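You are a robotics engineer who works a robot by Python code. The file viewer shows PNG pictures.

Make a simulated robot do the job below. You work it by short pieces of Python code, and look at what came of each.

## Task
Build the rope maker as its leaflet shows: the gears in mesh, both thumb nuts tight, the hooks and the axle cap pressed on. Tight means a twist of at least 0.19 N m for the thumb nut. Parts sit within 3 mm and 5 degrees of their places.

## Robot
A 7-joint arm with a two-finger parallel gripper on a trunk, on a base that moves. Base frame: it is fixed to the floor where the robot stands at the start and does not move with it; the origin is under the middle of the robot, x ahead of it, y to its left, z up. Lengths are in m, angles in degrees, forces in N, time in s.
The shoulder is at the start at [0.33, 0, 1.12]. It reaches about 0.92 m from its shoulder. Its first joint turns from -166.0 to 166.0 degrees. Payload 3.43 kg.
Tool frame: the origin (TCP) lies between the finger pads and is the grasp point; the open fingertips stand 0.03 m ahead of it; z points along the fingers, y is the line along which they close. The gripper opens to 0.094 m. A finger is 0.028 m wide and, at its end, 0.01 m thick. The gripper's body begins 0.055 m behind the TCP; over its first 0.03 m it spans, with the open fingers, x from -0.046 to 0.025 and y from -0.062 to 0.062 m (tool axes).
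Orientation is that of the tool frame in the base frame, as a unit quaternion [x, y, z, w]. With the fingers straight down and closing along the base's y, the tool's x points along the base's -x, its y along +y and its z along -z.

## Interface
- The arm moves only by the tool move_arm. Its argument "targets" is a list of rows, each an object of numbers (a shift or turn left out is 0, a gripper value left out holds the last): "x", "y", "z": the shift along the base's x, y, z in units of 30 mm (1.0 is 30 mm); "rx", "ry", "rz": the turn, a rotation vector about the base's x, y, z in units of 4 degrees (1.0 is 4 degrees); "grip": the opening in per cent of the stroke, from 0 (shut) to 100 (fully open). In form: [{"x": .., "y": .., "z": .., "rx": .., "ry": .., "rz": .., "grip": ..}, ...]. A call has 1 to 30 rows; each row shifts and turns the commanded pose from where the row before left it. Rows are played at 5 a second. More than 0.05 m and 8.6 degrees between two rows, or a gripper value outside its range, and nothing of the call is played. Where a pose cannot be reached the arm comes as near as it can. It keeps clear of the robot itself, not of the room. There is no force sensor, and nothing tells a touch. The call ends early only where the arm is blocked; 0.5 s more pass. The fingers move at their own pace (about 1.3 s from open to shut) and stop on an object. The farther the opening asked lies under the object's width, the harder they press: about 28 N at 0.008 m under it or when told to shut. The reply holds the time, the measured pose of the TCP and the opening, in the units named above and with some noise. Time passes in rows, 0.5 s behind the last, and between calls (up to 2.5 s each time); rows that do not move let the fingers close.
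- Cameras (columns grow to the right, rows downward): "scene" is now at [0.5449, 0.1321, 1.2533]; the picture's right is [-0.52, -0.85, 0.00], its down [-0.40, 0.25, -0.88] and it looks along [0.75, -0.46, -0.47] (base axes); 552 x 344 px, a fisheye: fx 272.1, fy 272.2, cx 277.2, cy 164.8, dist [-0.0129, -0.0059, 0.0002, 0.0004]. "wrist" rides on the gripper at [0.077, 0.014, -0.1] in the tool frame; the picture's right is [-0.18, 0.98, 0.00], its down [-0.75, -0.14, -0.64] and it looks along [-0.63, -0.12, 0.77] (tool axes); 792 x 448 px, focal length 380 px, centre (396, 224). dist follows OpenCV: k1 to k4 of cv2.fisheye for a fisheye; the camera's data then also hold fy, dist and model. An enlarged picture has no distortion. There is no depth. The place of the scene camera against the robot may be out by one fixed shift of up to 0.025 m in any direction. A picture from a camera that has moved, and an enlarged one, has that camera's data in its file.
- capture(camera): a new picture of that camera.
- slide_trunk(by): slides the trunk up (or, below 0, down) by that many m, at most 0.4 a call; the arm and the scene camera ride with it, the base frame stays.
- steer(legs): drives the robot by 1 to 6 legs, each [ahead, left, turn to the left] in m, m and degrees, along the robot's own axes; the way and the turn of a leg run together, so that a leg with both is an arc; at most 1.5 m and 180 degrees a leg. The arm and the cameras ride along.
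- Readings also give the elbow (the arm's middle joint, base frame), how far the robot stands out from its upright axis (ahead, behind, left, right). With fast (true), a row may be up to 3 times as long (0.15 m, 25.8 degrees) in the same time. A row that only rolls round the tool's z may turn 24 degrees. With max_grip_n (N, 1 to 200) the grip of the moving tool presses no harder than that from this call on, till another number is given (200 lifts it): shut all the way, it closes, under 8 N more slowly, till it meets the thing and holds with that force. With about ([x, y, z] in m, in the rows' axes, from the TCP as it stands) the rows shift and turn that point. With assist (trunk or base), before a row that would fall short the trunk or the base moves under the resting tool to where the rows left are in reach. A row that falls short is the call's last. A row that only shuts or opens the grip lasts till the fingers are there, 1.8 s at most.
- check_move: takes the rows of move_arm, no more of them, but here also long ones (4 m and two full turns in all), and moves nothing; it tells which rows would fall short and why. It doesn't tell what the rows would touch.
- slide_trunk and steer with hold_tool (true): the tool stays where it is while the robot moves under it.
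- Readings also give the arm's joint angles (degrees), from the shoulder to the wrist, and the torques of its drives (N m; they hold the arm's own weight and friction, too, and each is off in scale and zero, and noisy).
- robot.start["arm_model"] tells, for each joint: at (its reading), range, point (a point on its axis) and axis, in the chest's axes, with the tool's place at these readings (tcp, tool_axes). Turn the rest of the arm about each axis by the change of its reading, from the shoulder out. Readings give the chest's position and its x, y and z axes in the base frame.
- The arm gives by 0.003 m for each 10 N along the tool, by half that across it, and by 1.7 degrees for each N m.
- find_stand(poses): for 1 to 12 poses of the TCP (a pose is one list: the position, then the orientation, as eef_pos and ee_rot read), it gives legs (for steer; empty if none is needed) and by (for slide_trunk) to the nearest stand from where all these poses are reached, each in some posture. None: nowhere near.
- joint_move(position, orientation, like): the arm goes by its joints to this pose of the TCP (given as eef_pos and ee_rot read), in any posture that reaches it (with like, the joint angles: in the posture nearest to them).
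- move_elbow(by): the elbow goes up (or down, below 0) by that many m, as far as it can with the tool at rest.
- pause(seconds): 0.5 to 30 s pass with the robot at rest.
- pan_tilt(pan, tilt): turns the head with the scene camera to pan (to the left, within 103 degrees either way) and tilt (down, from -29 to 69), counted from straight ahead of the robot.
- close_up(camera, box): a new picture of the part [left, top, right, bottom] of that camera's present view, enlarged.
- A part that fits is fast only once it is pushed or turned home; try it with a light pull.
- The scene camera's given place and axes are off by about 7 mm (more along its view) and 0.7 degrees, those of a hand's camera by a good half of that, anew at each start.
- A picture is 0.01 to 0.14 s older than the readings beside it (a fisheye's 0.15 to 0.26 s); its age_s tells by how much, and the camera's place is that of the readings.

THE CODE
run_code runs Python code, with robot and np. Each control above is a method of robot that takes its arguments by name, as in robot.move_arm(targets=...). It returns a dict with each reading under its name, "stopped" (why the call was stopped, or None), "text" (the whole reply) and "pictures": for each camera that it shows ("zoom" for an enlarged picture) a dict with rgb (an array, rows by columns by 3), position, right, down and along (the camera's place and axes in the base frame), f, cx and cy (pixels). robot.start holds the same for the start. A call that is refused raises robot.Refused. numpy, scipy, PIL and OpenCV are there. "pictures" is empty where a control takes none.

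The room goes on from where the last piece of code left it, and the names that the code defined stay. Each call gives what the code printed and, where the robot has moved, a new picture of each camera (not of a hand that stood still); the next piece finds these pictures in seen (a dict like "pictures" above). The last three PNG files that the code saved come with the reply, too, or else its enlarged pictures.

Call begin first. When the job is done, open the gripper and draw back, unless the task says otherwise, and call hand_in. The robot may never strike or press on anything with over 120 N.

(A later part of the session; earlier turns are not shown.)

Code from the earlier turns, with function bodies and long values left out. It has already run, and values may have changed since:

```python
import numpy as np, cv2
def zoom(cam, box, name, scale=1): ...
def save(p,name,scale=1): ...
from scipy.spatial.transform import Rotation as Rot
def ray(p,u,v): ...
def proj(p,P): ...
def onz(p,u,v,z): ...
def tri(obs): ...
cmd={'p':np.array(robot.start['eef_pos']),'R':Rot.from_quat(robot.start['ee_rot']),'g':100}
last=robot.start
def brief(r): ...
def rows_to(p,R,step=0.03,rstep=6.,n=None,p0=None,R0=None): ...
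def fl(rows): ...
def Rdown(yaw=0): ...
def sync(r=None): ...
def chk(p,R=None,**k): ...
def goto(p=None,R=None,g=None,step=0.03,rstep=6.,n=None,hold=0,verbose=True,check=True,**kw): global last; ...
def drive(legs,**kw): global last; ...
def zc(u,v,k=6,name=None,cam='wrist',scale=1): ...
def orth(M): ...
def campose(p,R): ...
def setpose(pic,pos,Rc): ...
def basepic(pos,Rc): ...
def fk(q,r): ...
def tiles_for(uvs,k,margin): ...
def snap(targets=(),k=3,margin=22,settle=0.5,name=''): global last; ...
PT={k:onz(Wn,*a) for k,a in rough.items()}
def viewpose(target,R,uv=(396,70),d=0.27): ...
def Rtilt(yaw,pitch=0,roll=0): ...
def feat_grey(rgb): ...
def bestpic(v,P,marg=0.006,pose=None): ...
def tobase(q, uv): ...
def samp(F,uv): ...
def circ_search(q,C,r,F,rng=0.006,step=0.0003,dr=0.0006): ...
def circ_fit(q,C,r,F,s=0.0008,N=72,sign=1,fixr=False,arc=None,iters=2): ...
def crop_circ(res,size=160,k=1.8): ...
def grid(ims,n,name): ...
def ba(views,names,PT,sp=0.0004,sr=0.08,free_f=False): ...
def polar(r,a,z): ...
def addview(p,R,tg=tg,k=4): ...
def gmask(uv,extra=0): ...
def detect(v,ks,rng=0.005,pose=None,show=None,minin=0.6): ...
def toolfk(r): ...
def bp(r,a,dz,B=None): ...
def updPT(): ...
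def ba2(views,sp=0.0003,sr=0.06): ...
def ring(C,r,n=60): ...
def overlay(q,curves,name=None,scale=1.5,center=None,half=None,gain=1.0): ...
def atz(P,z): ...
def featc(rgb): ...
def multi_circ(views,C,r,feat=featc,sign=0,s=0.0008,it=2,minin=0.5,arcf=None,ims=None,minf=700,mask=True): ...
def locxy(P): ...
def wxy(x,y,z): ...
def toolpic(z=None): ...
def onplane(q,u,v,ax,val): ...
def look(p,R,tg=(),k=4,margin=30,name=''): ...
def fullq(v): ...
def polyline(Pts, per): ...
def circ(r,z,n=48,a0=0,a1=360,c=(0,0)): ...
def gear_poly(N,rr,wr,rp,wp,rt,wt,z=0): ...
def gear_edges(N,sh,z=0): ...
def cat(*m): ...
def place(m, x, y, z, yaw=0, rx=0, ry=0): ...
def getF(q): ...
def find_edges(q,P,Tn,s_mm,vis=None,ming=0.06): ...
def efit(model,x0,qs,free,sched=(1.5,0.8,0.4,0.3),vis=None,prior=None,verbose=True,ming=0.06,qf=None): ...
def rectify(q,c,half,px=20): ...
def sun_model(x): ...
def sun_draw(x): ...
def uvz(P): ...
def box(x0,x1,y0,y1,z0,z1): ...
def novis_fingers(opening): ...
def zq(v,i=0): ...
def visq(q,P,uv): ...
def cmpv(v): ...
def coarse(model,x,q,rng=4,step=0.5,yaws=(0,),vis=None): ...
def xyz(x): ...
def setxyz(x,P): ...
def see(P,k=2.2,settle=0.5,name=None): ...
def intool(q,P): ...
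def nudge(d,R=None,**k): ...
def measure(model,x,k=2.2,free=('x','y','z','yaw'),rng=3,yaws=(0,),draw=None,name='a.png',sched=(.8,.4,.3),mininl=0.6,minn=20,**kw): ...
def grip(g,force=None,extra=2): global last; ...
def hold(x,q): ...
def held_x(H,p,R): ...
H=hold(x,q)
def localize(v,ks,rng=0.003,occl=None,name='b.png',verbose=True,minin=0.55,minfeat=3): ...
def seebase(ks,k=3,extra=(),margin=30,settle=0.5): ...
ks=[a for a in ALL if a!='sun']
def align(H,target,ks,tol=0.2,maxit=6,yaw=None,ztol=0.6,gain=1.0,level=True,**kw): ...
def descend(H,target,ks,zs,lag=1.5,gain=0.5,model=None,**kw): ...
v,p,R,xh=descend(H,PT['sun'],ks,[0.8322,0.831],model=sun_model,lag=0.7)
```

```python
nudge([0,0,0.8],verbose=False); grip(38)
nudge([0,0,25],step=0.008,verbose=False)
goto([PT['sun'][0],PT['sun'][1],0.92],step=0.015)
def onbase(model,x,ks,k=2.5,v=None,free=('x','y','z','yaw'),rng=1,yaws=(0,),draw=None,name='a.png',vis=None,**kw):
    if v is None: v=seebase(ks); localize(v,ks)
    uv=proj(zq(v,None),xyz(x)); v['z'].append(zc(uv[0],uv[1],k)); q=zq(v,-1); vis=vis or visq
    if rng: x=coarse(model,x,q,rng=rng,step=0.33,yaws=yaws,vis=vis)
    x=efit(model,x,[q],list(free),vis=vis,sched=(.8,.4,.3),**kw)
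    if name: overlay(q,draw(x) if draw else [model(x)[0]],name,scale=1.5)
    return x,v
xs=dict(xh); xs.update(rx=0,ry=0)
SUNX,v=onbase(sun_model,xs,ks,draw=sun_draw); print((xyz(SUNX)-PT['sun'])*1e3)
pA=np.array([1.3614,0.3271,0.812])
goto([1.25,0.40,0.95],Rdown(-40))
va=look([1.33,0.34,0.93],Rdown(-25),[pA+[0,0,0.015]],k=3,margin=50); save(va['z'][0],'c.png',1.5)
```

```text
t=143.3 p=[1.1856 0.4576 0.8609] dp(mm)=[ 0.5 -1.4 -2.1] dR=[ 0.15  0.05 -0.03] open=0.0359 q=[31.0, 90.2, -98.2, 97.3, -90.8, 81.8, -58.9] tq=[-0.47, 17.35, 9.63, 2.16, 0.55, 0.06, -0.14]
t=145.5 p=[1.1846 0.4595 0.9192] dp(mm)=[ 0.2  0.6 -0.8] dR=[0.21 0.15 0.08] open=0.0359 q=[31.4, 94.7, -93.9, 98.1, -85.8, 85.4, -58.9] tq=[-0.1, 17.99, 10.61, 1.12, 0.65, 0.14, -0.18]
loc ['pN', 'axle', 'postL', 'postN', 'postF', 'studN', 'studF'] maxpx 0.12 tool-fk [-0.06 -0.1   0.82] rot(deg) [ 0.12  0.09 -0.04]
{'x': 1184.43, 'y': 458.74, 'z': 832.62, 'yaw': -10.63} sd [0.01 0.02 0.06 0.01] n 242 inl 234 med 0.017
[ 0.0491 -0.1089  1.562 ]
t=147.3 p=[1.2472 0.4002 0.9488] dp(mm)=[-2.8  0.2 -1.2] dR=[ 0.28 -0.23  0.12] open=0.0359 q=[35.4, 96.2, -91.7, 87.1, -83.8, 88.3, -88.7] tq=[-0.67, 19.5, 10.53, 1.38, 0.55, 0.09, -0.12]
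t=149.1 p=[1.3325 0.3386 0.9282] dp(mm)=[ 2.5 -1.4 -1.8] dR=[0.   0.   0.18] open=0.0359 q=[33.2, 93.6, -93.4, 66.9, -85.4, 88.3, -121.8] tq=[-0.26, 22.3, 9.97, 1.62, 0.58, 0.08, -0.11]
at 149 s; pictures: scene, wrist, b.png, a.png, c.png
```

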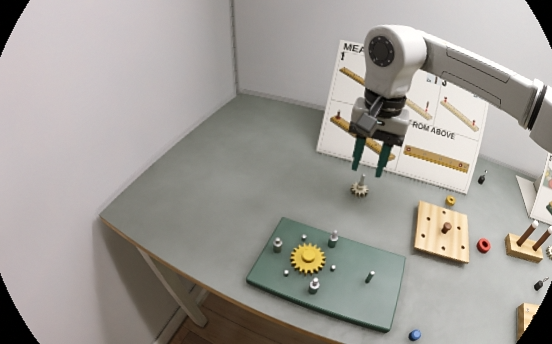

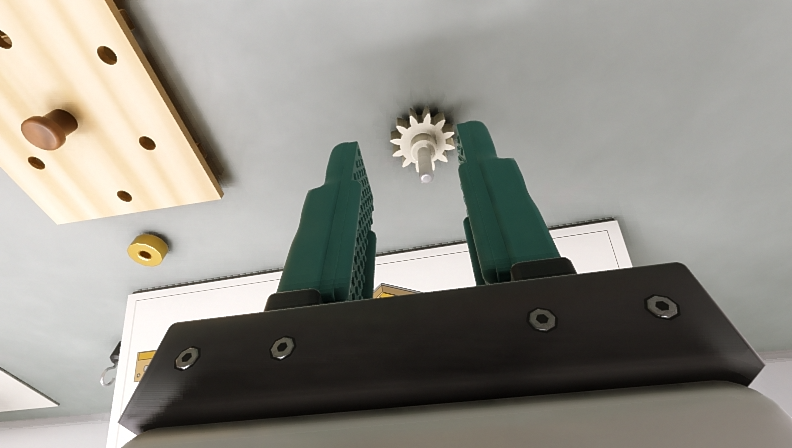

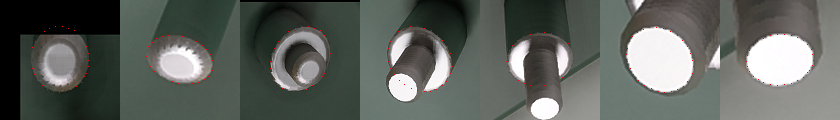

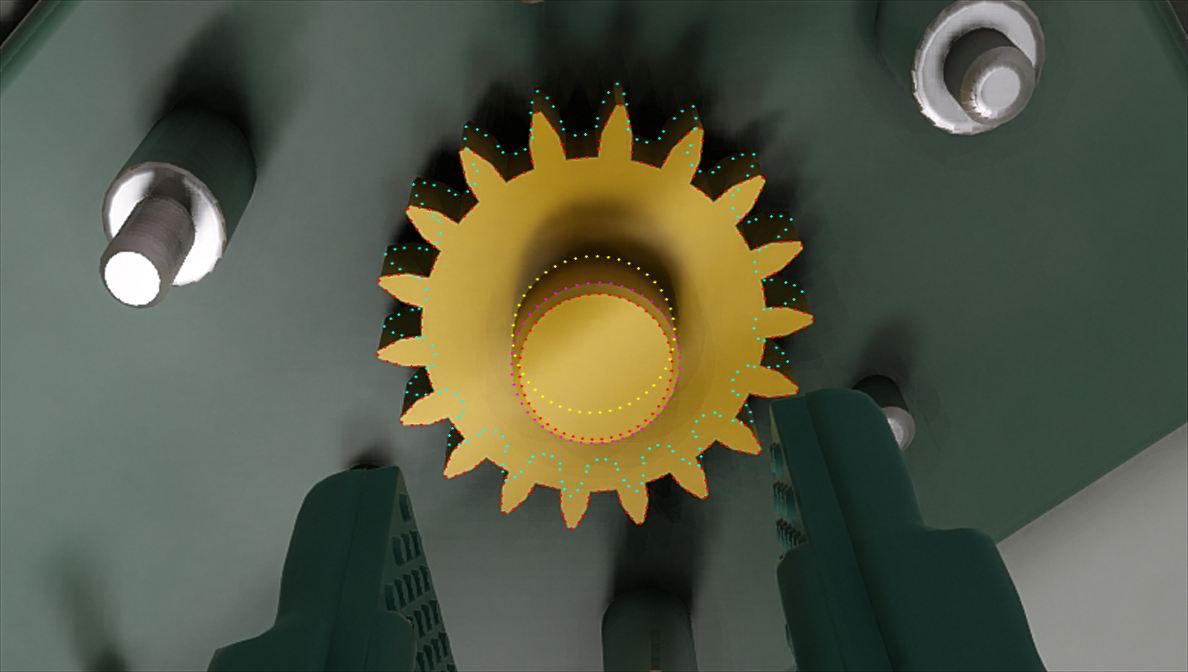

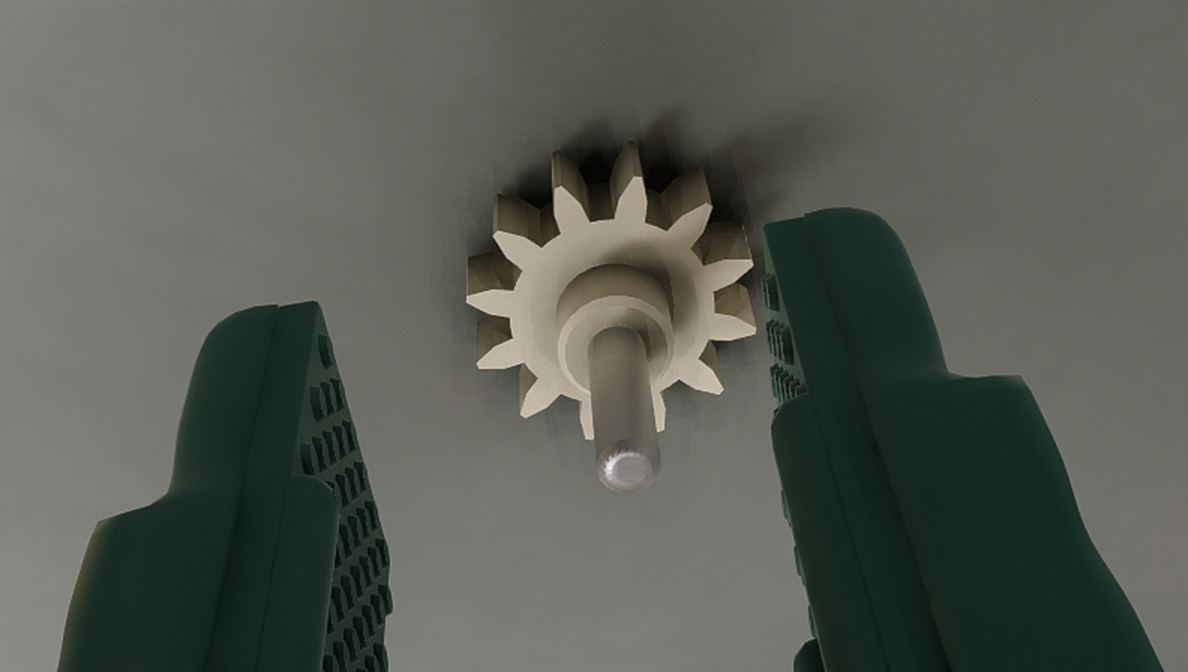

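```python
def objcam(x,cam):
    M=(Rot.from_rotvec([x.get('rx',0),x.get('ry',0),0],degrees=True)*Rot.from_euler('z',x.get('yaw',0),degrees=True))
    return M.inv().apply((np.array(cam)-xyz(x))*1e3)
def sil(c,r,z0,z1,n=12,ctr=(0,0)):
    d=c[:2]-np.array(ctr); a=np.arctan2(d[1],d[0]); b=np.arccos(min(1,r/np.linalg.norm(d))); z=np.linspace(z0,z1,n); P=[]
    for s in (-1,1): P.append(np.c_[ctr[0]+r*np.cos(a+s*b)+0*z,ctr[1]+r*np.sin(a+s*b)+0*z,z])
    return np.vstack(P),np.repeat([[0,0,1.]],2*n,0)
def near(c,r,z,n=16,half=80,far=False):
    a=np.degrees(np.arctan2(c[1],c[0]))+(180 if far else 0); return circ(r,z,n,a-half,a+half)
CAM={'p':None}
def pl(m,x): return place(m,x['x'],x['y'],x['z'],x.get('yaw',0),x.get('rx',0),x.get('ry',0))
GK=('rr','wr','rp','wp','rt','wt')
def pin_model(x):
    c=objcam(x,CAM['p'])
    return pl(cat(gear_edges(12,[x[k] for k in GK]),near(c,x['rh'],x['hh'],20,100),sil(c,x['rs'],x['hh']+3,x['hs']-2),near(c,x['rs'],x['hs'],12,80,far=True)),x)
def pin_draw(x): return [pin_model(x)[0],pl(gear_edges(12,[x[k] for k in GK],-12),x)[0],pl(circ(x['rh'],0),x)[0]]
_zq=zq
def zq(v,i=0):
    q=_zq(v,i); CAM['p']=q['position']; return q
q=zq(va); c=onz(q,612/1.5,308/1.5,0.8135); print(c)
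x=dict(x=c[0]*1e3,y=c[1]*1e3,z=813.5,yaw=0,rr=14.5,wr=2.1,rp=17.3,wp=1.9,rt=20.6,wt=.45,rh=8,hh=9,rs=4,hs=41,rx=0,ry=0)
gm=lambda x:pl(gear_edges(12,[x[k] for k in GK]),x)
x=coarse(gm,x,q,rng=1.5,step=0.3,yaws=np.arange(0,30,1.5),vis=visq)
x=efit(gm,x,[q],['x','y','yaw','z'],vis=visq,sched=(.8,.4,.3))
x=efit(gm,x,[q],['x','y','yaw','z','rr','wr','rp','wp','wt'],vis=visq,sched=(.6,.4,.3))
for nm,uv,r in (('hub',(615,296),8),('shafttop',(628,492),-4)):
    o,d=ray(q,uv[0]/1.5,uv[1]/1.5); dh=np.linalg.norm(d[:2]); t=(np.linalg.norm((xyz(x)-o)[:2])-r*1e-3)/dh; print(nm,(o+d*t)[2]*1e3-x['z'])
overlay(q,pin_draw(x),'a.png',scale=3.5,center=xyz(x)+[0,0,0.01],half=150);
```

```text
[1.3657 0.328  0.8135]
{'x': 1367.37, 'y': 327.04, 'yaw': 17.68, 'z': 812.08} sd [0.08 0.04 0.03 0.16] n 125 inl 118 med 0.038
{'x': 1367.5, 'y': 326.97, 'yaw': 17.68, 'z': 811.82, 'rr': 14.47, 'wr': 2.14, 'rp': 17.31, 'wp': 1.94, 'wt': 0.53} sd [0.1  0.05 0.03 0.21 0.02 0.03 0.13 0.04 0.04] n 125 inl 121 med 0.012
hub 9.705973847586279
shafttop 38.34877426687581
at 149 s; pictures: a.png
```

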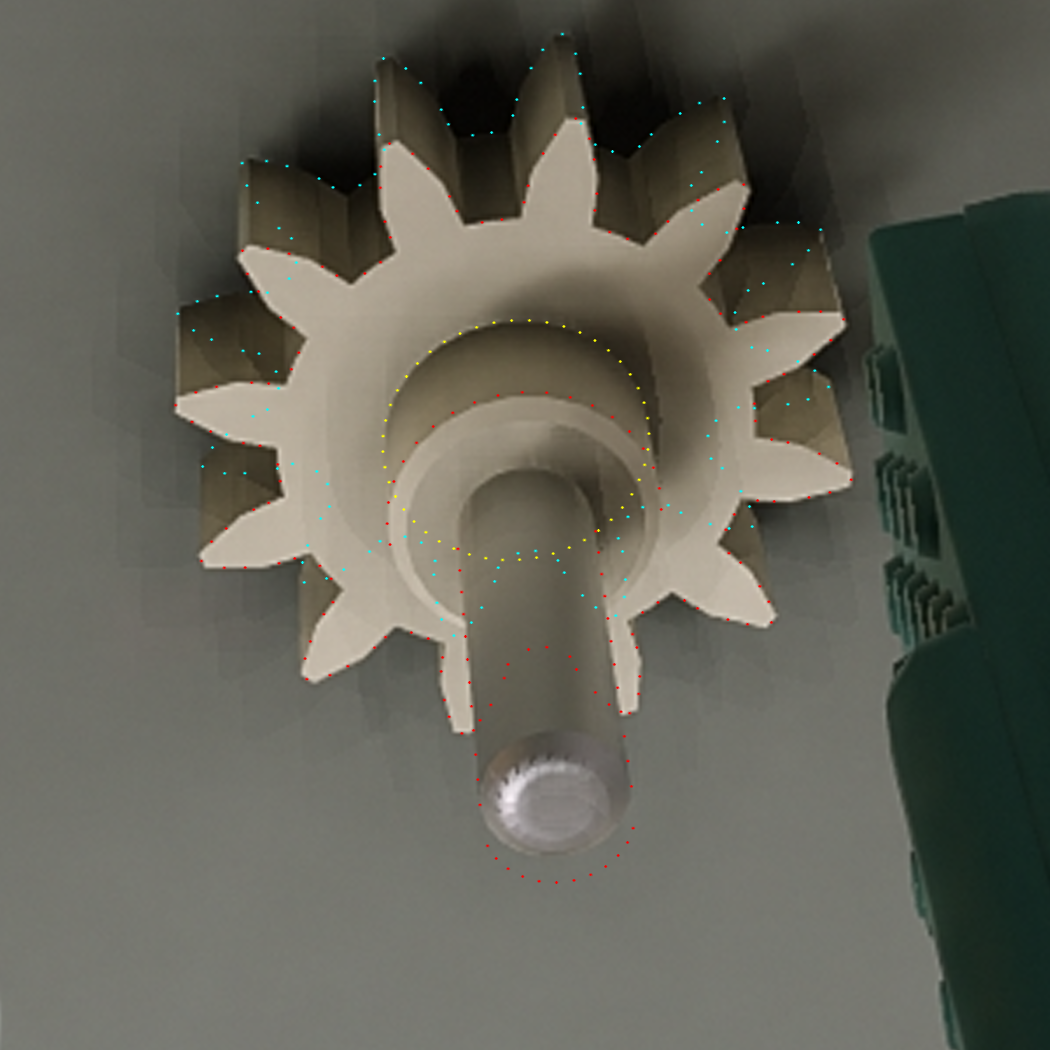

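```python
x.update(hh=9.5,hs=38.3)
x=efit(pin_model,x,[q],['x','y','yaw','z','rh','hh','hs','rs'],vis=visq,sched=(.6,.4,.3))
PIN=dict(x)
def pick(model,x,dz,yaw,draw=None,g=45,k=2.5,pre=(0.045,0.004),tol=0.5,free=('x','y','z','yaw'),force=None,lift=30,mininl=0.55,rng0=3,gclose=0,xoff=0.0):
    # dz: model origin's distance ahead of the TCP at the grasp (m)
    R=Rdown(yaw); off=np.array([0,0,dz])-R.apply([xoff,0,0])
    goto(xyz(x)+off+[0,0,pre[0]],R,g=g,step=0.015,verbose=False)
    x,q=measure(model,x,k=k,draw=draw,free=free,rng=rng0,mininl=mininl,name=None)
    for h in pre[1:]+(0,):
        e=(xyz(x)+off+[0,0,h]-q['tool'][0])*1e3
        nudge(e,step=0.008,verbose=False)
        x,q=measure(model,x,k=k,draw=draw,free=free,rng=1.5,mininl=mininl,name=None)
    for i in range(3):
        e=(xyz(x)+off-q['tool'][0])*1e3
        if np.hypot(*e[:2])<tol and abs(e[2])<0.8: break
        nudge(e*0.7,verbose=False); x,q=measure(model,x,k=k,draw=draw,free=free,rng=1.5,mininl=mininl,name=None)
    overlay(q,draw(x) if draw else [model(x)[0]],'a.png',scale=1.5)
    return x,q
def close_lift(model,x,q,draw=None,k=2.5,force=None,lift=30,free=('x','y','z','yaw','rx','ry'),mininl=0.5,g=0,**kw):
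    grip(g,force)
    p,R=q['tool']; t=R.inv().apply(xyz(x)-p); t[1]=0; H=hold(setxyz(x,p+R.apply(t)),q)
    nudge([0,0,lift],step=0.006,verbose=False)
    robot.pause(seconds=0.5)
    return remeasure(model,H,draw,k,free,mininl,**kw)
def remeasure(model,H,draw=None,k=2.5,free=('x','y','z','yaw','rx','ry'),mininl=0.5,sched=(1.2,.6,.4,.3),name='a.png',**kw):
    v=snap(()); v['pos'],v['Rc']=campose(*toolfk(v['r'])); x=held_x(H,*toolfk(v['r']))
    uv=proj(basepic(v['pos'],v['Rc']),xyz(x)); v['z'].append(zc(uv[0],uv[1],k)); q=zq(v)
    x=efit(model,x,[q],list(free),vis=visq,sched=sched,**kw); nvis=int(visq(q,model(x)[0],None).sum())
    overlay(q,draw(x) if draw else [model(x)[0]],name,scale=1.5)
    H=hold(x,q); print('held at',H['t']*1e3,'axis in tool',H['R'].apply([0,0,1.]),'nvis',nvis,'open',v['r']['opening'])
    if x['_inl']<mininl*nvis: raise RuntimeError('bad fit')
    return H
x,q=pick(pin_model,x,0.044,-25,draw=pin_draw,g=35)
```

```text
{'x': 1367.49, 'y': 326.96, 'yaw': 17.68, 'z': 811.83, 'rh': 7.92, 'hh': 9.4, 'hs': 38.8, 'rs': 3.94} sd [0.06 0.03 0.03 0.13 0.03 0.08 0.07 0.01] n 178 inl 168 med 0.013
{'x': 1368.09, 'y': 325.79, 'z': 812.68, 'yaw': 17.62} sd [0.04 0.02 0.1  0.03] n 184 inl 170 med 0.016
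in tool [-1.53 -0.06 88.15] open 0.0327 nvis 188
{'x': 1367.84, 'y': 325.61, 'z': 811.99, 'yaw': 17.61} sd [0.03 0.02 0.07 0.03] n 163 inl 145 med 0.02
in tool [ 0.58  1.01 47.3 ] open 0.0327 nvis 176
{'x': 1367.94, 'y': 325.71, 'z': 812.03, 'yaw': 17.65} sd [0.04 0.02 0.07 0.03] n 158 inl 141 med 0.023
in tool [ 0.59 -0.23 43.26] open 0.0327 nvis 172
{'x': 1367.51, 'y': 325.73, 'z': 811.41, 'yaw': 17.64} sd [0.04 0.02 0.08 0.03] n 161 inl 143 med 0.025
in tool [-0.1   0.15 43.83] open 0.0327 nvis 173
at 156 s; pictures: scene, wrist, a.png
```

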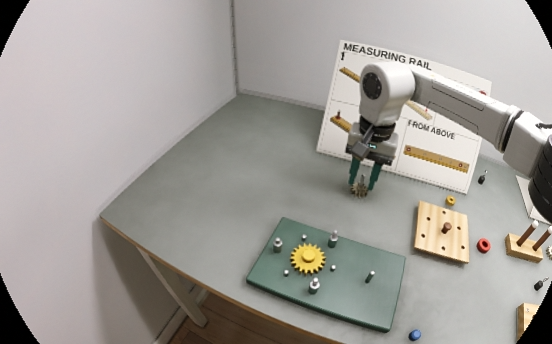

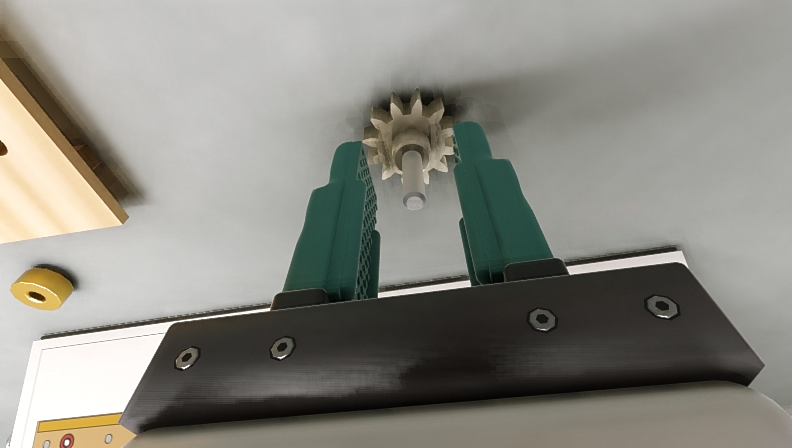

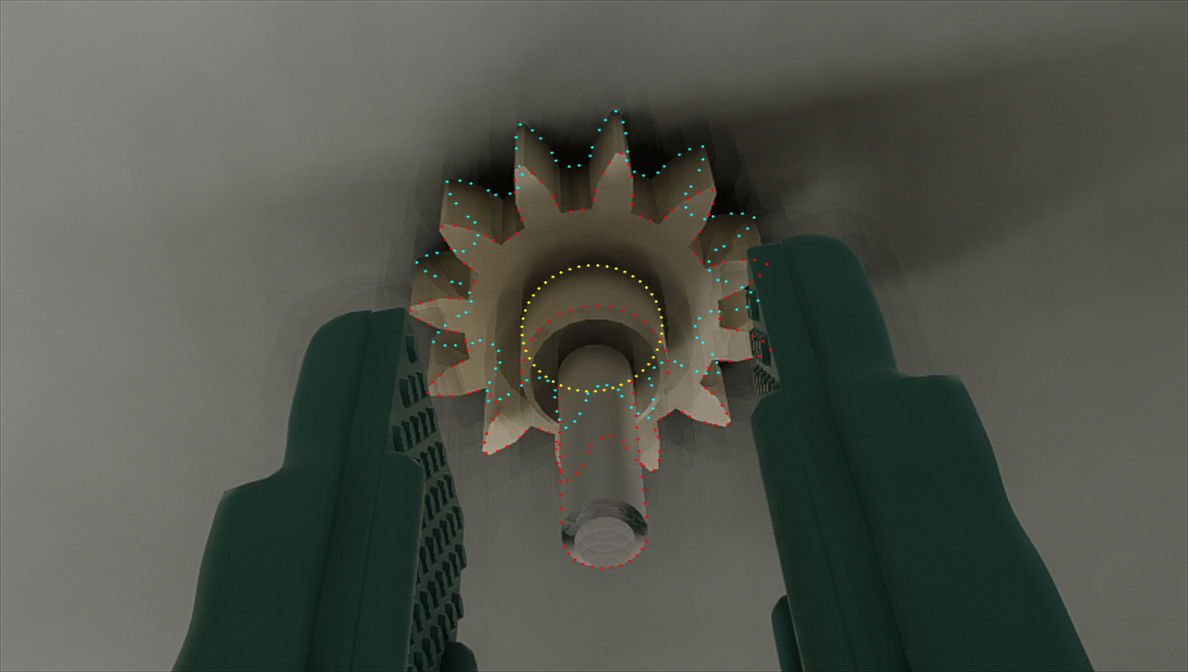

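```python
H=close_lift(pin_model,x,q,pin_draw)
```

```text
t=157.1 p=[1.3686 0.3257 0.8581] dp(mm)=[ 0.1 -1.6  0.2] dR=[0.   0.   0.04] open=0.0069 q=[28.7, 87.6, -96.5, 54.1, -88.3, 83.3, -129.8] tq=[-0.39, 23.43, 8.9, 1.69, 0.58, 0.1, -0.15]
{'x': 1367.04, 'y': 326.28, 'z': 841.59, 'yaw': 17.2, 'rx': -1.06, 'ry': 0.16} sd [0.08 0.05 0.2  0.09 0.15 0.17] n 61 inl 55 med 0.027
held at [-0.0418 -0.0812 44.5696] axis in tool [ 0.0044  0.0166 -0.9999] nvis 66 open 0.0069
at 160 s; pictures: scene, wrist, a.png
```

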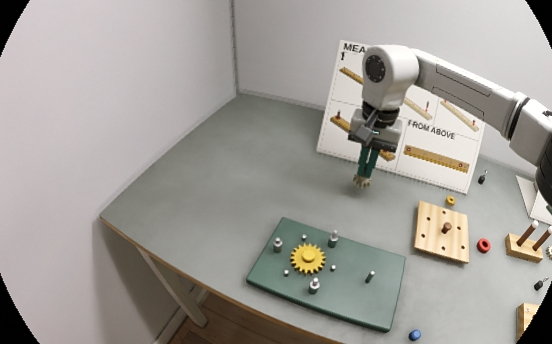

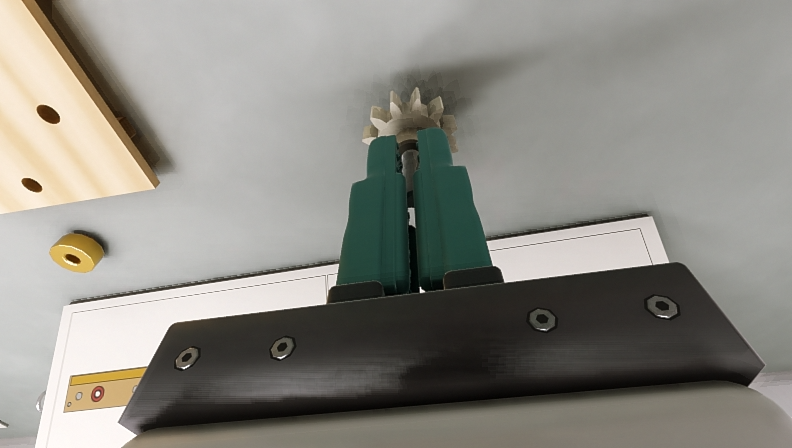

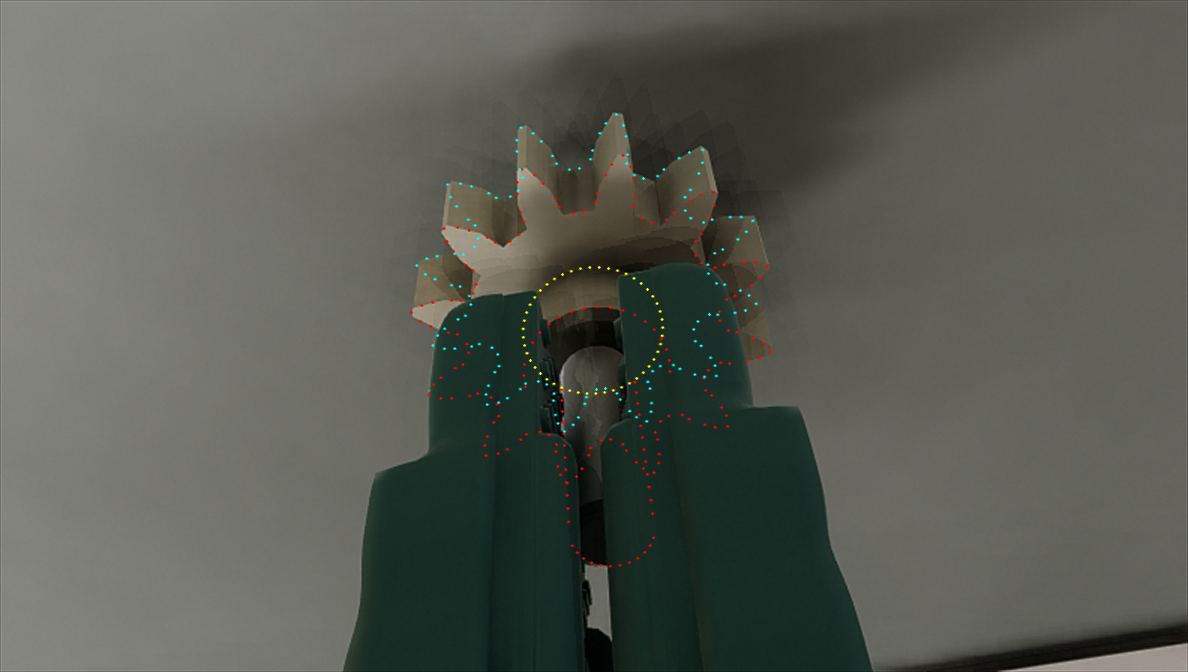

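```python
def level_hold(H):
    # force the part's axis onto the tool's axis
    a=H['R'].apply([0,0,1.]); c=np.cross(a,[0,0,-1.]); s=np.linalg.norm(c)
    H=dict(H); H['R']=Rot.from_rotvec(c/max(s,1e-12)*np.arcsin(s))*H['R']; return H
H=level_hold(H); H=remeasure(pin_model,H,pin_draw,free=('x','y','z','yaw'))
def wrap(a,m): return (a+m/2)%m-m/2
def ang(a,b): d=PT[b]-PT[a]; return float(np.degrees(np.arctan2(d[1],d[0])))
def mesh_yaw(ys,phi,N1=18,N2=12): return phi+180+180/N2-N1/N2*(ys-phi)
def toolyaw(R): a=R.apply([-1.,0,0]); return float(np.degrees(np.arctan2(a[1],a[0])))
def yaw_for(H,want,near,period):
    y=held_x(H,np.zeros(3),Rdown(near))['yaw']; return near+wrap(want-y,period)
goto(cmd['p']+[0,0,0.06],verbose=False)
want=mesh_yaw(SUNX['yaw'],ang('sun','pF')); ty=yaw_for(H,want,-5,30); print(want,ty)
goto(atz(PT['pF'],0.95),Rdown(ty))
goto(atz(PT['pF'],0.905),step=0.01)
ks=['pN','pR','axle','postL','postN','postF','studN','studF']
SUNX,v=onbase(sun_model,SUNX,ks,draw=sun_draw)
```

```text
{'x': 1367.13, 'y': 326.35, 'z': 841.44, 'yaw': 17.71} sd [0.07 0.05 0.15 0.07] n 61 inl 53 med 0.026
held at [-0.0956  0.0207 44.7153] axis in tool [ 0. -0. -1.] nvis 66 open 0.0069
223.92345542134336 1.322603505767006
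t=162.7 p=[1.2295 0.4624 0.946 ] dp(mm)=[ 0.3 -0.5 -4. ] dR=[-0.23 -0.12  0.05] open=0.0069 q=[28.2, 96.0, -91.5, 87.7, -84.1, 88.8, -122.3] tq=[-0.11, 19.22, 10.86, 0.89, 0.68, 0.14, -0.18]
t=164.1 p=[1.2275 0.4637 0.9027] dp(mm)=[-1.7  0.8 -2.3] dR=[-0.11 -0.    0.05] open=0.0069 q=[28.1, 92.6, -94.6, 88.2, -87.4, 85.6, -121.7] tq=[-0.18, 19.7, 10.85, 1.49, 0.64, 0.11, -0.17]
loc ['postL', 'postF', 'studF'] maxpx 0.09 tool-fk [-0.12  0.46  1.13] rot(deg) [0.05 0.08 0.09]
{'x': 1184.49, 'y': 458.62, 'z': 832.44, 'yaw': -10.61} sd [0.02 0.01 0.07 0.02] n 157 inl 157 med 0.02
at 165 s; pictures: scene, wrist, b.png, a.png
```

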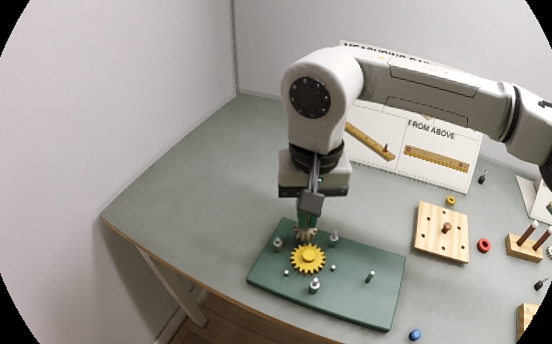

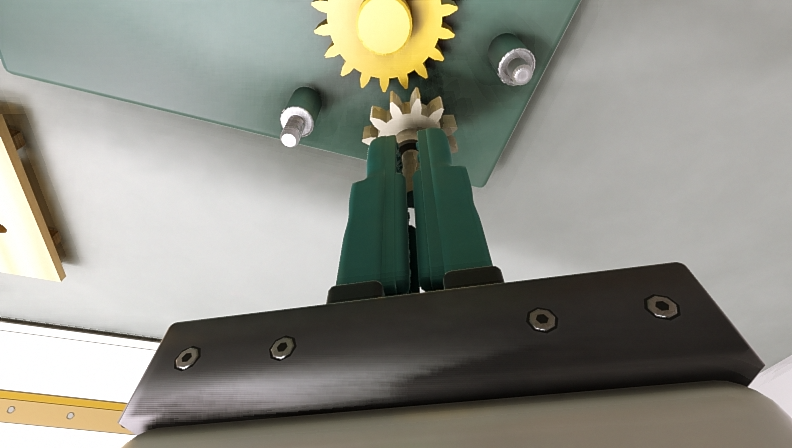

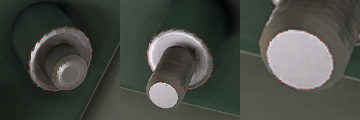

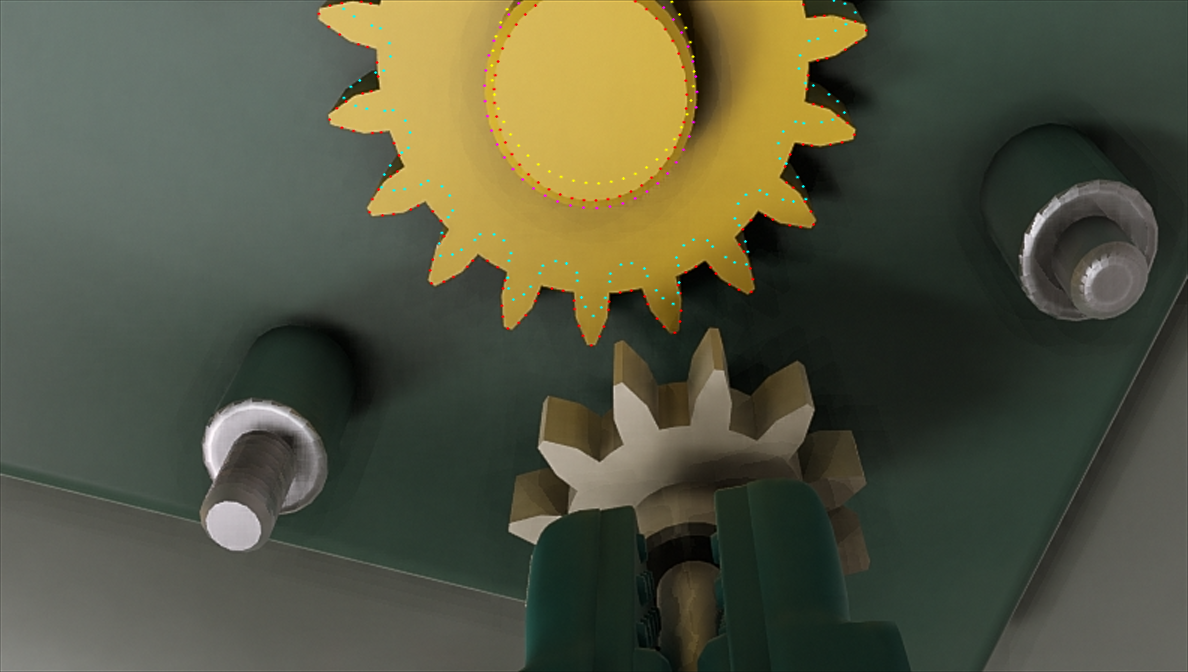

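```python
ks=['postL','postF','studF']
want=mesh_yaw(SUNX['yaw'],ang('sun','pF')); y0=held_x(H,cmd['p'],cmd['R'])['yaw']; want=y0+wrap(want-y0,30)
v,p,R,xh=align(H,atz(PT['pF'],0.8468),ks,tol=0.4,yaw=want,gain=0.9,maxit=5,minfeat=2)
v,p,R,xh=descend(H,PT['pF'],ks,[0.8435,0.840,0.836,0.833],model=pin_model,minfeat=2)
overlay(zq(v,-1),pin_draw(xh),'a.png');
```

```text
err [  0.85   0.27 -12.43] tilt -0.13 -0.01 yaw 44.0 cmd-act [0.95 0.2  1.06] 3
err [ 0.18  0.43 -2.16] tilt -0.1 0.05 yaw 44.01 cmd-act [1.01 0.63 0.13] 3
err [-0.3   0.31  0.13] tilt -0.04 0.01 yaw 44.03 cmd-act [0.73 0.93 0.48] 3
err [-0.3   0.32  0.08] tilt -0.09 -0.06 yaw 44.01 cmd-act [0.51 1.19 0.54] 3
err [-0.39 -1.14  0.21] tilt -0.07 -0.01 yaw 44.02 cmd-act [0.11 0.04 0.74] 3
z 843.99 (aim 843.5) xy err [ 1.22 -0.29] yaw 44.01 cmd-act [1.59 0.28 0.3 ] tq [-0.25, 19.41, 10.56, 1.68, 0.65, 0.1, -0.15] slip [ 0.37 -0.1  -0.68] dyaw -0.40 tilt -1.52 0.14 inl 55
z 839.70 (aim 840.0) xy err [ 0.39 -0.15] yaw 44.02 cmd-act [1.39 0.26 0.59] tq [-0.56, 19.38, 10.72, 2.03, 0.82, 0.1, -0.15] slip [ 0.39 -0.13 -0.75] dyaw -0.49 tilt -1.72 -0.00 inl 56
z 836.74 (aim 836.0) xy err [ 0.1  -0.31] yaw 44.04 cmd-act [ 1.24  0.06 -0.15] tq [-0.22, 19.72, 10.58, 1.77, 0.62, 0.1, -0.15] slip [ 0.35 -0.05 -0.81] dyaw -0.14 tilt -1.13 -0.52 inl 53
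z 832.94 (aim 833.0) xy err [-0.43 -0.2 ] yaw 44.03 cmd-act [ 0.71  0.04 -0.09] tq [-0.31, 19.21, 10.7, 1.8, 0.62, 0.1, -0.15] slip [ 0.36  0.   -0.72] dyaw 0.14 tilt -0.41 -0.05 inl 56
at 175 s; pictures: scene, wrist, b.png, a.png
```

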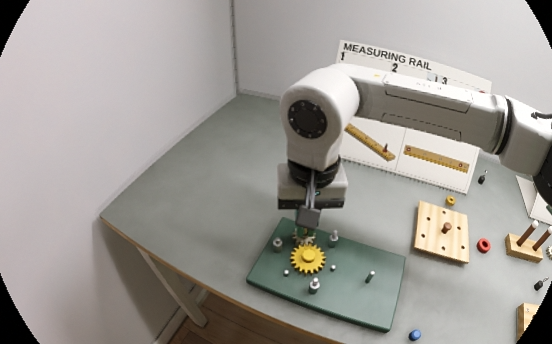

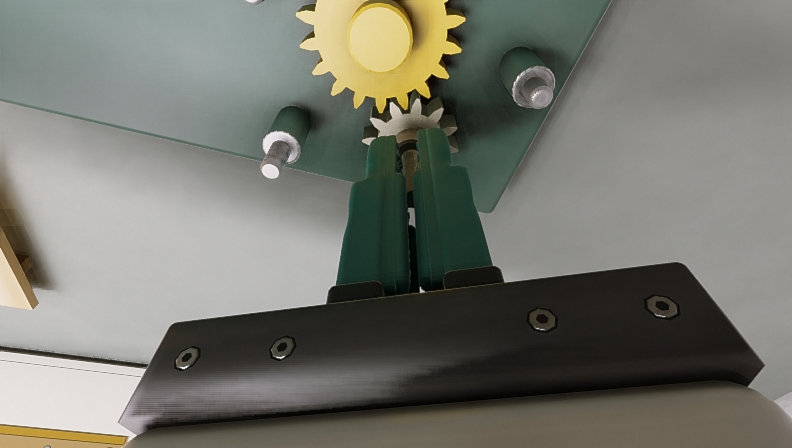

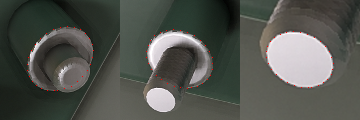

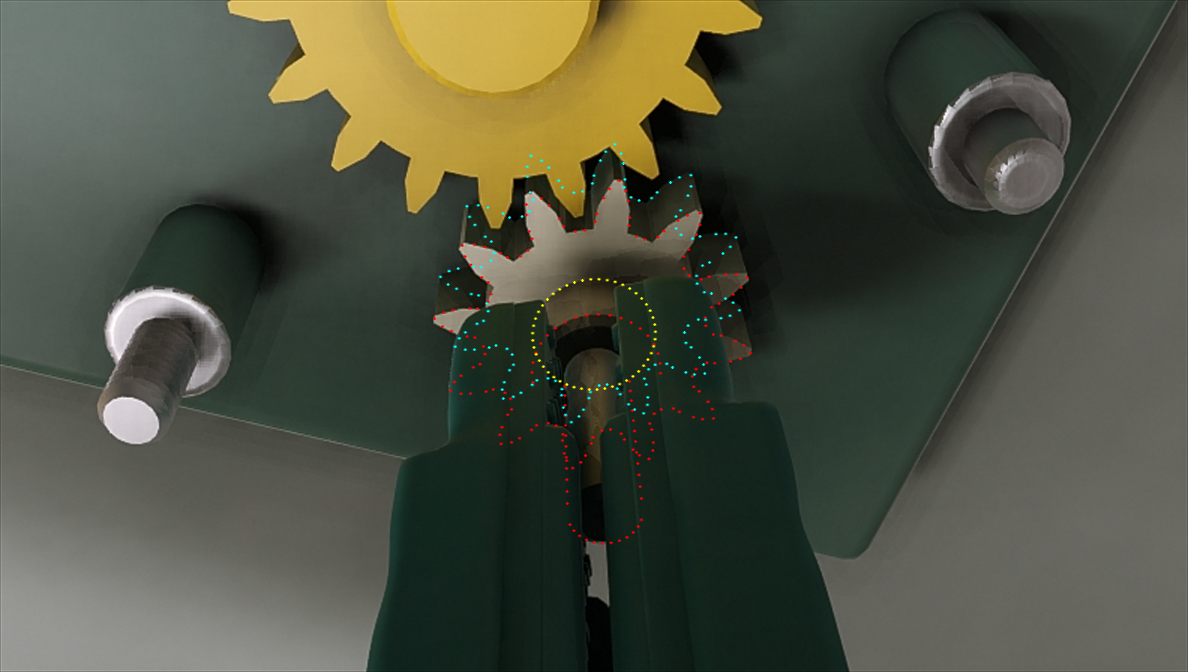

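```python
v,p,R,xh=descend(H,PT['pF'],ks,[0.8313],model=pin_model,minfeat=2)
grip(30)
nudge([0,0,40],step=0.008,verbose=False)
goto([1.205,0.462,0.935],step=0.015)
ks=['pN','pR','axle','postL','postN','postF','studN','studF']
xs=setxyz(xh,atz(PT['pF'],0.8323)); xs.update(rx=0,ry=0)
PFX,v=onbase(pin_model,xs,ks,draw=pin_draw); print((xyz(PFX)-PT['pF'])*1e3)
SUNX,v=onbase(sun_model,SUNX,ks,v=v,name=None)
print(find:=robot.find_stand(poses=[[1.10,-0.19,0.856]+list(Rdown(-60).as_quat()),[1.01,-0.20,0.856]+list(Rdown(-60).as_quat())])['text'])
```

```text
z 832.16 (aim 831.3) xy err [ 0.03 -0.22] yaw 44.01 cmd-act [ 1.06 -0.07 -1.  ] tq [-0.51, 18.21, 9.68, 2.27, 0.72, 0.2, -0.16] slip [ 0.38  0.01 -0.79] dyaw 0.16 tilt -0.41 -0.26 inl 57
t=177.9 p=[1.2295 0.4643 0.8753] dp(mm)=[-0.6  1.2 -0.6] dR=[-0.11 -0.12  0.05] open=0.0286 q=[27.8, 90.5, -96.5, 87.6, -89.4, 83.6, -121.8] tq=[-0.28, 19.31, 10.47, 1.72, 0.59, 0.1, -0.14]
t=180.3 p=[1.2056 0.4637 0.9334] dp(mm)=[ 0.6  1.7 -1.6] dR=[-0.11 -0.23  0.05] open=0.0286 q=[29.7, 94.7, -91.7, 93.1, -85.6, 88.1, -118.3] tq=[-0.53, 18.19, 10.53, 1.1, 0.68, 0.14, -0.18]
loc ['pR', 'postL', 'postF', 'studF'] maxpx 0.07 tool-fk [-0.26  0.66 -0.47] rot(deg) [-0.03  0.08  0.05]
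{'x': 1228.65, 'y': 463.17, 'z': 833.19, 'yaw': 44.31} sd [0.05 0.01 0.11 0.03] n 176 inl 163 med 0.019
[-0.5499  0.2439  2.1373]
{'x': 1184.38, 'y': 458.65, 'z': 832.69, 'yaw': -10.65} sd [0.02 0.01 0.06 0.01] n 224 inl 222 med 0.014
legs: [[0.0, -0.075, 0.0]]
by: 0.0
at 181 s; pictures: scene, wrist, b.png, a.png
```

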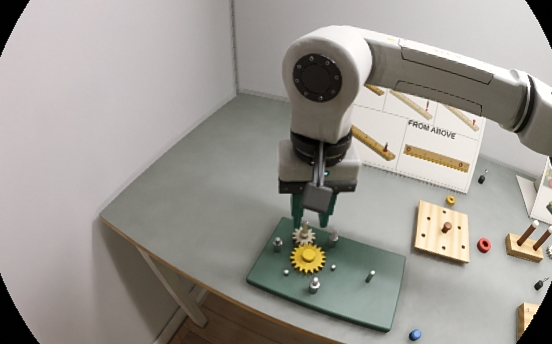

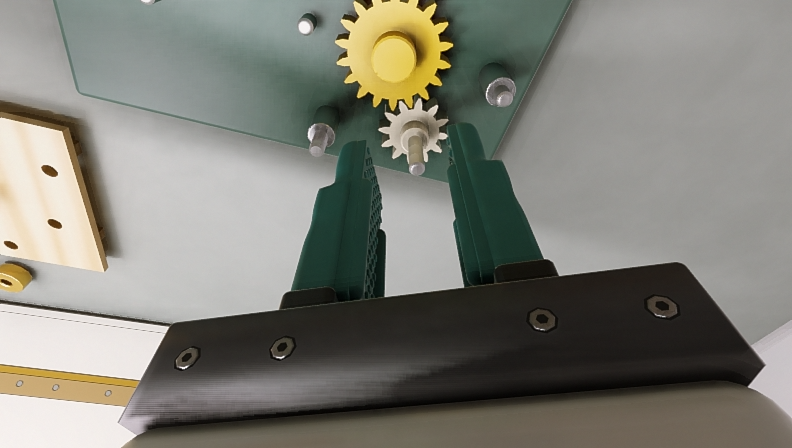

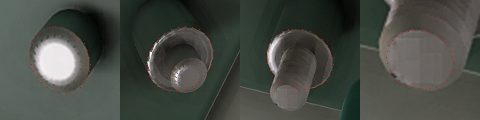

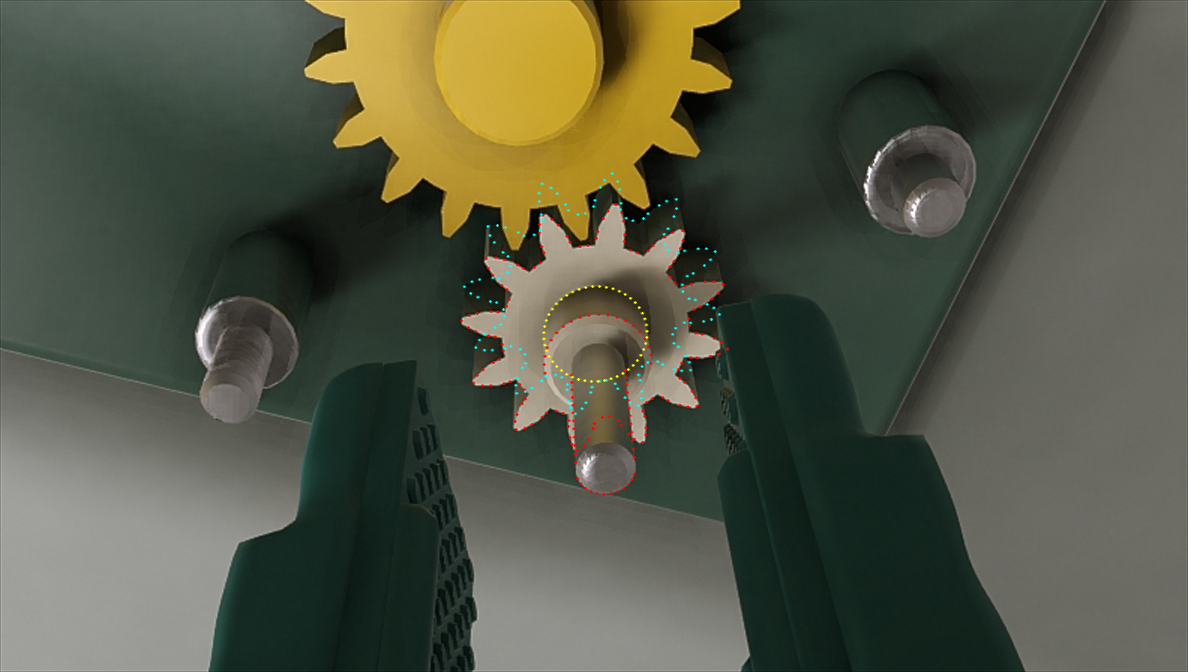

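```python
goto([1.20,0.40,1.0],Rdown(-40),verbose=False)
goto([1.15,0.1,1.0],Rdown(-60),g=35)
print(chk([1.04,-0.17,0.98],Rdown(-70)))
v=look([1.04,-0.17,0.98],Rdown(-70))
q=fullq(v)
for p in ([1.10,-0.19,0.856],[1.01,-0.20,0.856]): print(chk(p,Rdown(-70)))
```

```text
t=185.3 p=[1.148  0.0987 0.9986] dp(mm)=[-2.  -1.3 -1.4] dR=[ 0.45 -0.13  0.25] open=0.0327 q=[78.6, 98.9, -85.2, 98.4, -80.1, 93.1, -100.0] tq=[-0.3, 16.99, 10.26, 0.85, 0.58, 0.04, -0.17]
every row is in reach
t=188.3 p=[ 1.0377 -0.1697  0.9801] dp(mm)=[-2.3  0.3  0.1] dR=[ 0.22 -0.29  0.27] open=0.0327 q=[97.8, 96.1, -87.6, 73.5, -84.5, 93.9, -134.4] tq=[-0.34, 21.35, 10.25, 1.47, 0.6, 0.08, -0.12]
every row is in reach
every row is in reach
at 188 s; pictures: scene, wrist
```

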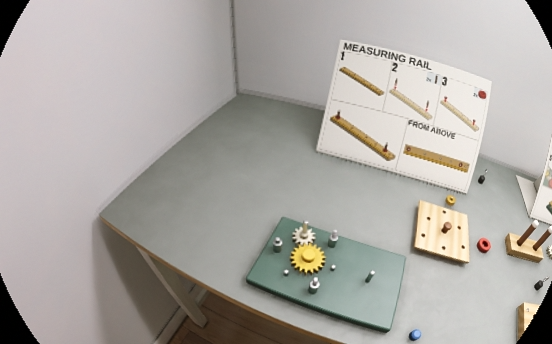

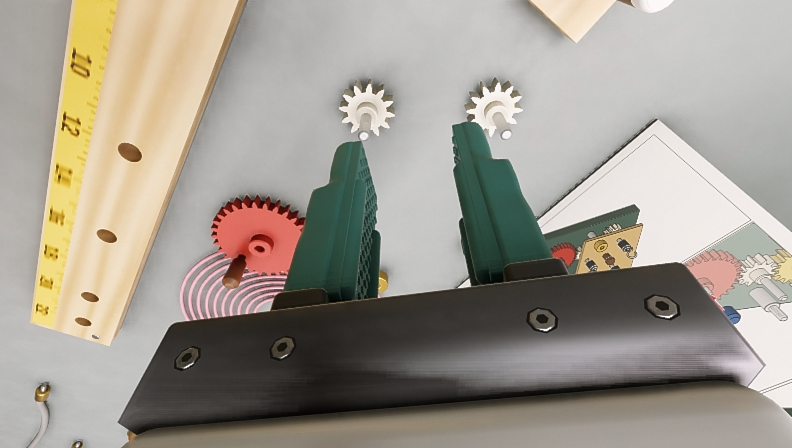

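```python
cB=onz(q,494,104,0.812); cC=onz(q,367,106,0.812); print(cB,cC)
for k in GK+('rh','hh','hs','rs'): PIN[k]*=1.002
def find_pin(c,yaw):
    goto(c+[0,0,0.125],Rdown(yaw),g=35,verbose=False)
    x=setxyz(PIN,c); x.update(rx=0,ry=0)
    return measure(pin_model,x,k=2.5,draw=pin_draw,rng=4,yaws=np.arange(0,30,2.))[0]
x=find_pin(cB,-70)
x,q=pick(pin_model,x,0.044,-70,draw=pin_draw,g=35)
```

```text
[ 1.1092 -0.1902  0.812 ] [ 1.0177 -0.2073  0.812 ]
{'x': 1111.26, 'y': -194.43, 'z': 813.01, 'yaw': 41.11} sd [0.01 0.04 0.12 0.02] n 183 inl 165 med 0.016
in tool [ -4.25   0.35 124.57] open 0.0327 nvis 188
{'x': 1111.27, 'y': -194.32, 'z': 813.31, 'yaw': 41.17} sd [0.01 0.04 0.1  0.02] n 178 inl 169 med 0.015
in tool [-0.04 -0.97 89.44] open 0.0327 nvis 188
{'x': 1111.06, 'y': -194.73, 'z': 812.99, 'yaw': 41.14} sd [0.01 0.04 0.09 0.03] n 166 inl 152 med 0.02
in tool [ 0.59  0.51 48.95] open 0.0327 nvis 182
{'x': 1111.41, 'y': -194.79, 'z': 813.22, 'yaw': 41.12} sd [0.01 0.05 0.09 0.03] n 163 inl 147 med 0.021
in tool [-0.25  0.08 44.69] open 0.0327 nvis 175
at 194 s; pictures: scene, wrist, a.png
```

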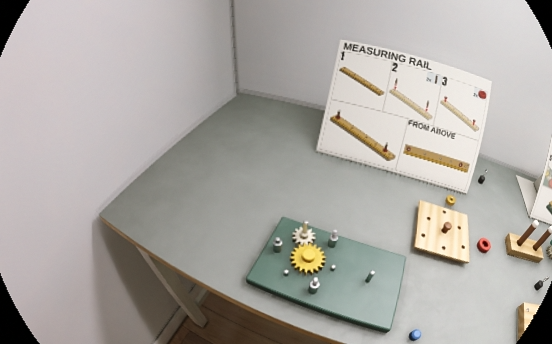

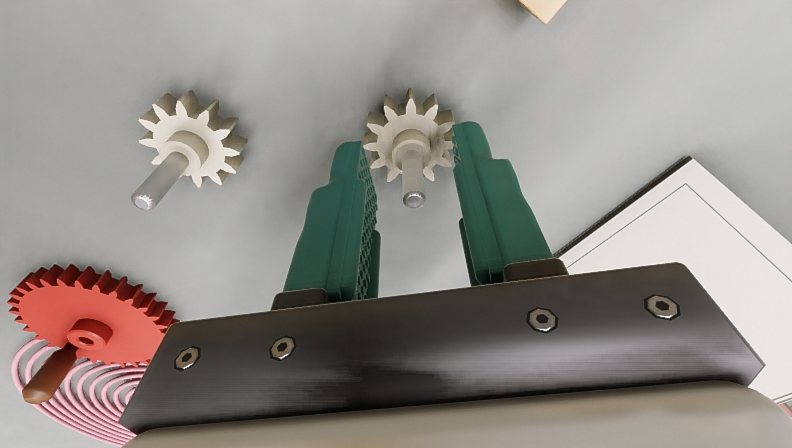

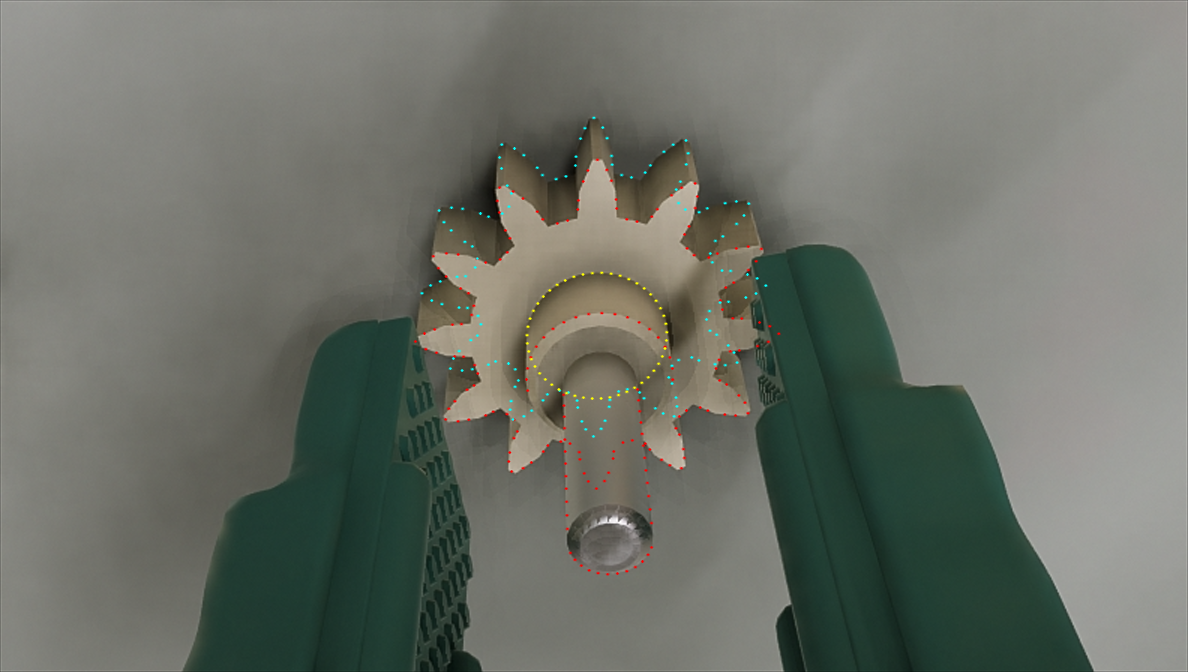

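```python
zpre=intool(q,xyz(x))
H=close_lift(pin_model,x,q,pin_draw,free=('x','y','z','yaw'))
goto(atz(cmd['p'],1.0),verbose=False)
goto([1.16,0.1,1.0],Rdown(-60),verbose=False)
want=mesh_yaw(SUNX['yaw'],ang('sun','pN')); ty=yaw_for(H,want,-50,30); print(want,ty)
goto(atz(PT['pN'],0.97),Rdown(ty))
goto(atz(PT['pN'],0.925),step=0.01)
H=remeasure(pin_model,H,pin_draw,free=('x','y','z','yaw'),name='c.png')
ks=['pR','axle','postL','postN','postF','studN','studF']
SUNX2,v=onbase(sun_model,SUNX,ks,draw=sun_draw,free=('x','y','yaw'))
```

```text
t=195.6 p=[ 1.1112 -0.1948  0.8549] dp(mm)=[ 0.5 -0.7 -0.7] dR=[0.  0.  0.2] open=0.0064 q=[84.5, 86.5, -94.1, 54.8, -90.5, 84.6, -140.0] tq=[-0.34, 23.33, 9.08, 1.94, 0.61, 0.11, -0.16]
{'x': 1111.65, 'y': -193.98, 'z': 842.07, 'yaw': 41.24} sd [0.03 0.07 0.15 0.05] n 65 inl 60 med 0.019
held at [-0.1579  0.0331 44.4106] axis in tool [-0.0008  0.0015 -1.    ] nvis 68 open 0.0064
523.9535726842761 -36.86328221317842
t=205.3 p=[1.1574 0.4921 0.9683] dp(mm)=[-1.  -3.5 -1.7] dR=[0.   0.   0.14] open=0.0064 q=[27.7, 99.1, -90.0, 100.2, -81.0, 88.2, -71.1] tq=[-0.88, 17.44, 10.13, 0.92, 0.54, 0.1, -0.13]
t=206.7 p=[1.1572 0.4944 0.9234] dp(mm)=[-1.2 -1.2 -1.6] dR=[-0.04 -0.11  0.14] open=0.0064 q=[27.0, 95.7, -93.7, 100.5, -85.0, 85.2, -70.5] tq=[0.04, 17.31, 10.51, 1.44, 0.59, 0.02, -0.18]
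{'x': 1157.68, 'y': 494.98, 'z': 880.22, 'yaw': 74.28} sd [0.06 0.06 0.16 0.05] n 63 inl 57 med 0.02
held at [-0.1948 -0.0053 44.4384] axis in tool [-0.0008  0.0015 -1.    ] nvis 68 open 0.0064
loc ['pR', 'axle', 'postL', 'postN', 'studN'] maxpx 0.08 tool-fk [ 0.3   0.13 -0.36] rot(deg) [0.06 0.03 0.  ]
{'x': 1184.37, 'y': 458.16, 'yaw': -12.08} sd [0.03 0.04 0.09] n 32 inl 14 med 0.167
at 208 s; pictures: scene, wrist, c.png, b.png, a.png
```

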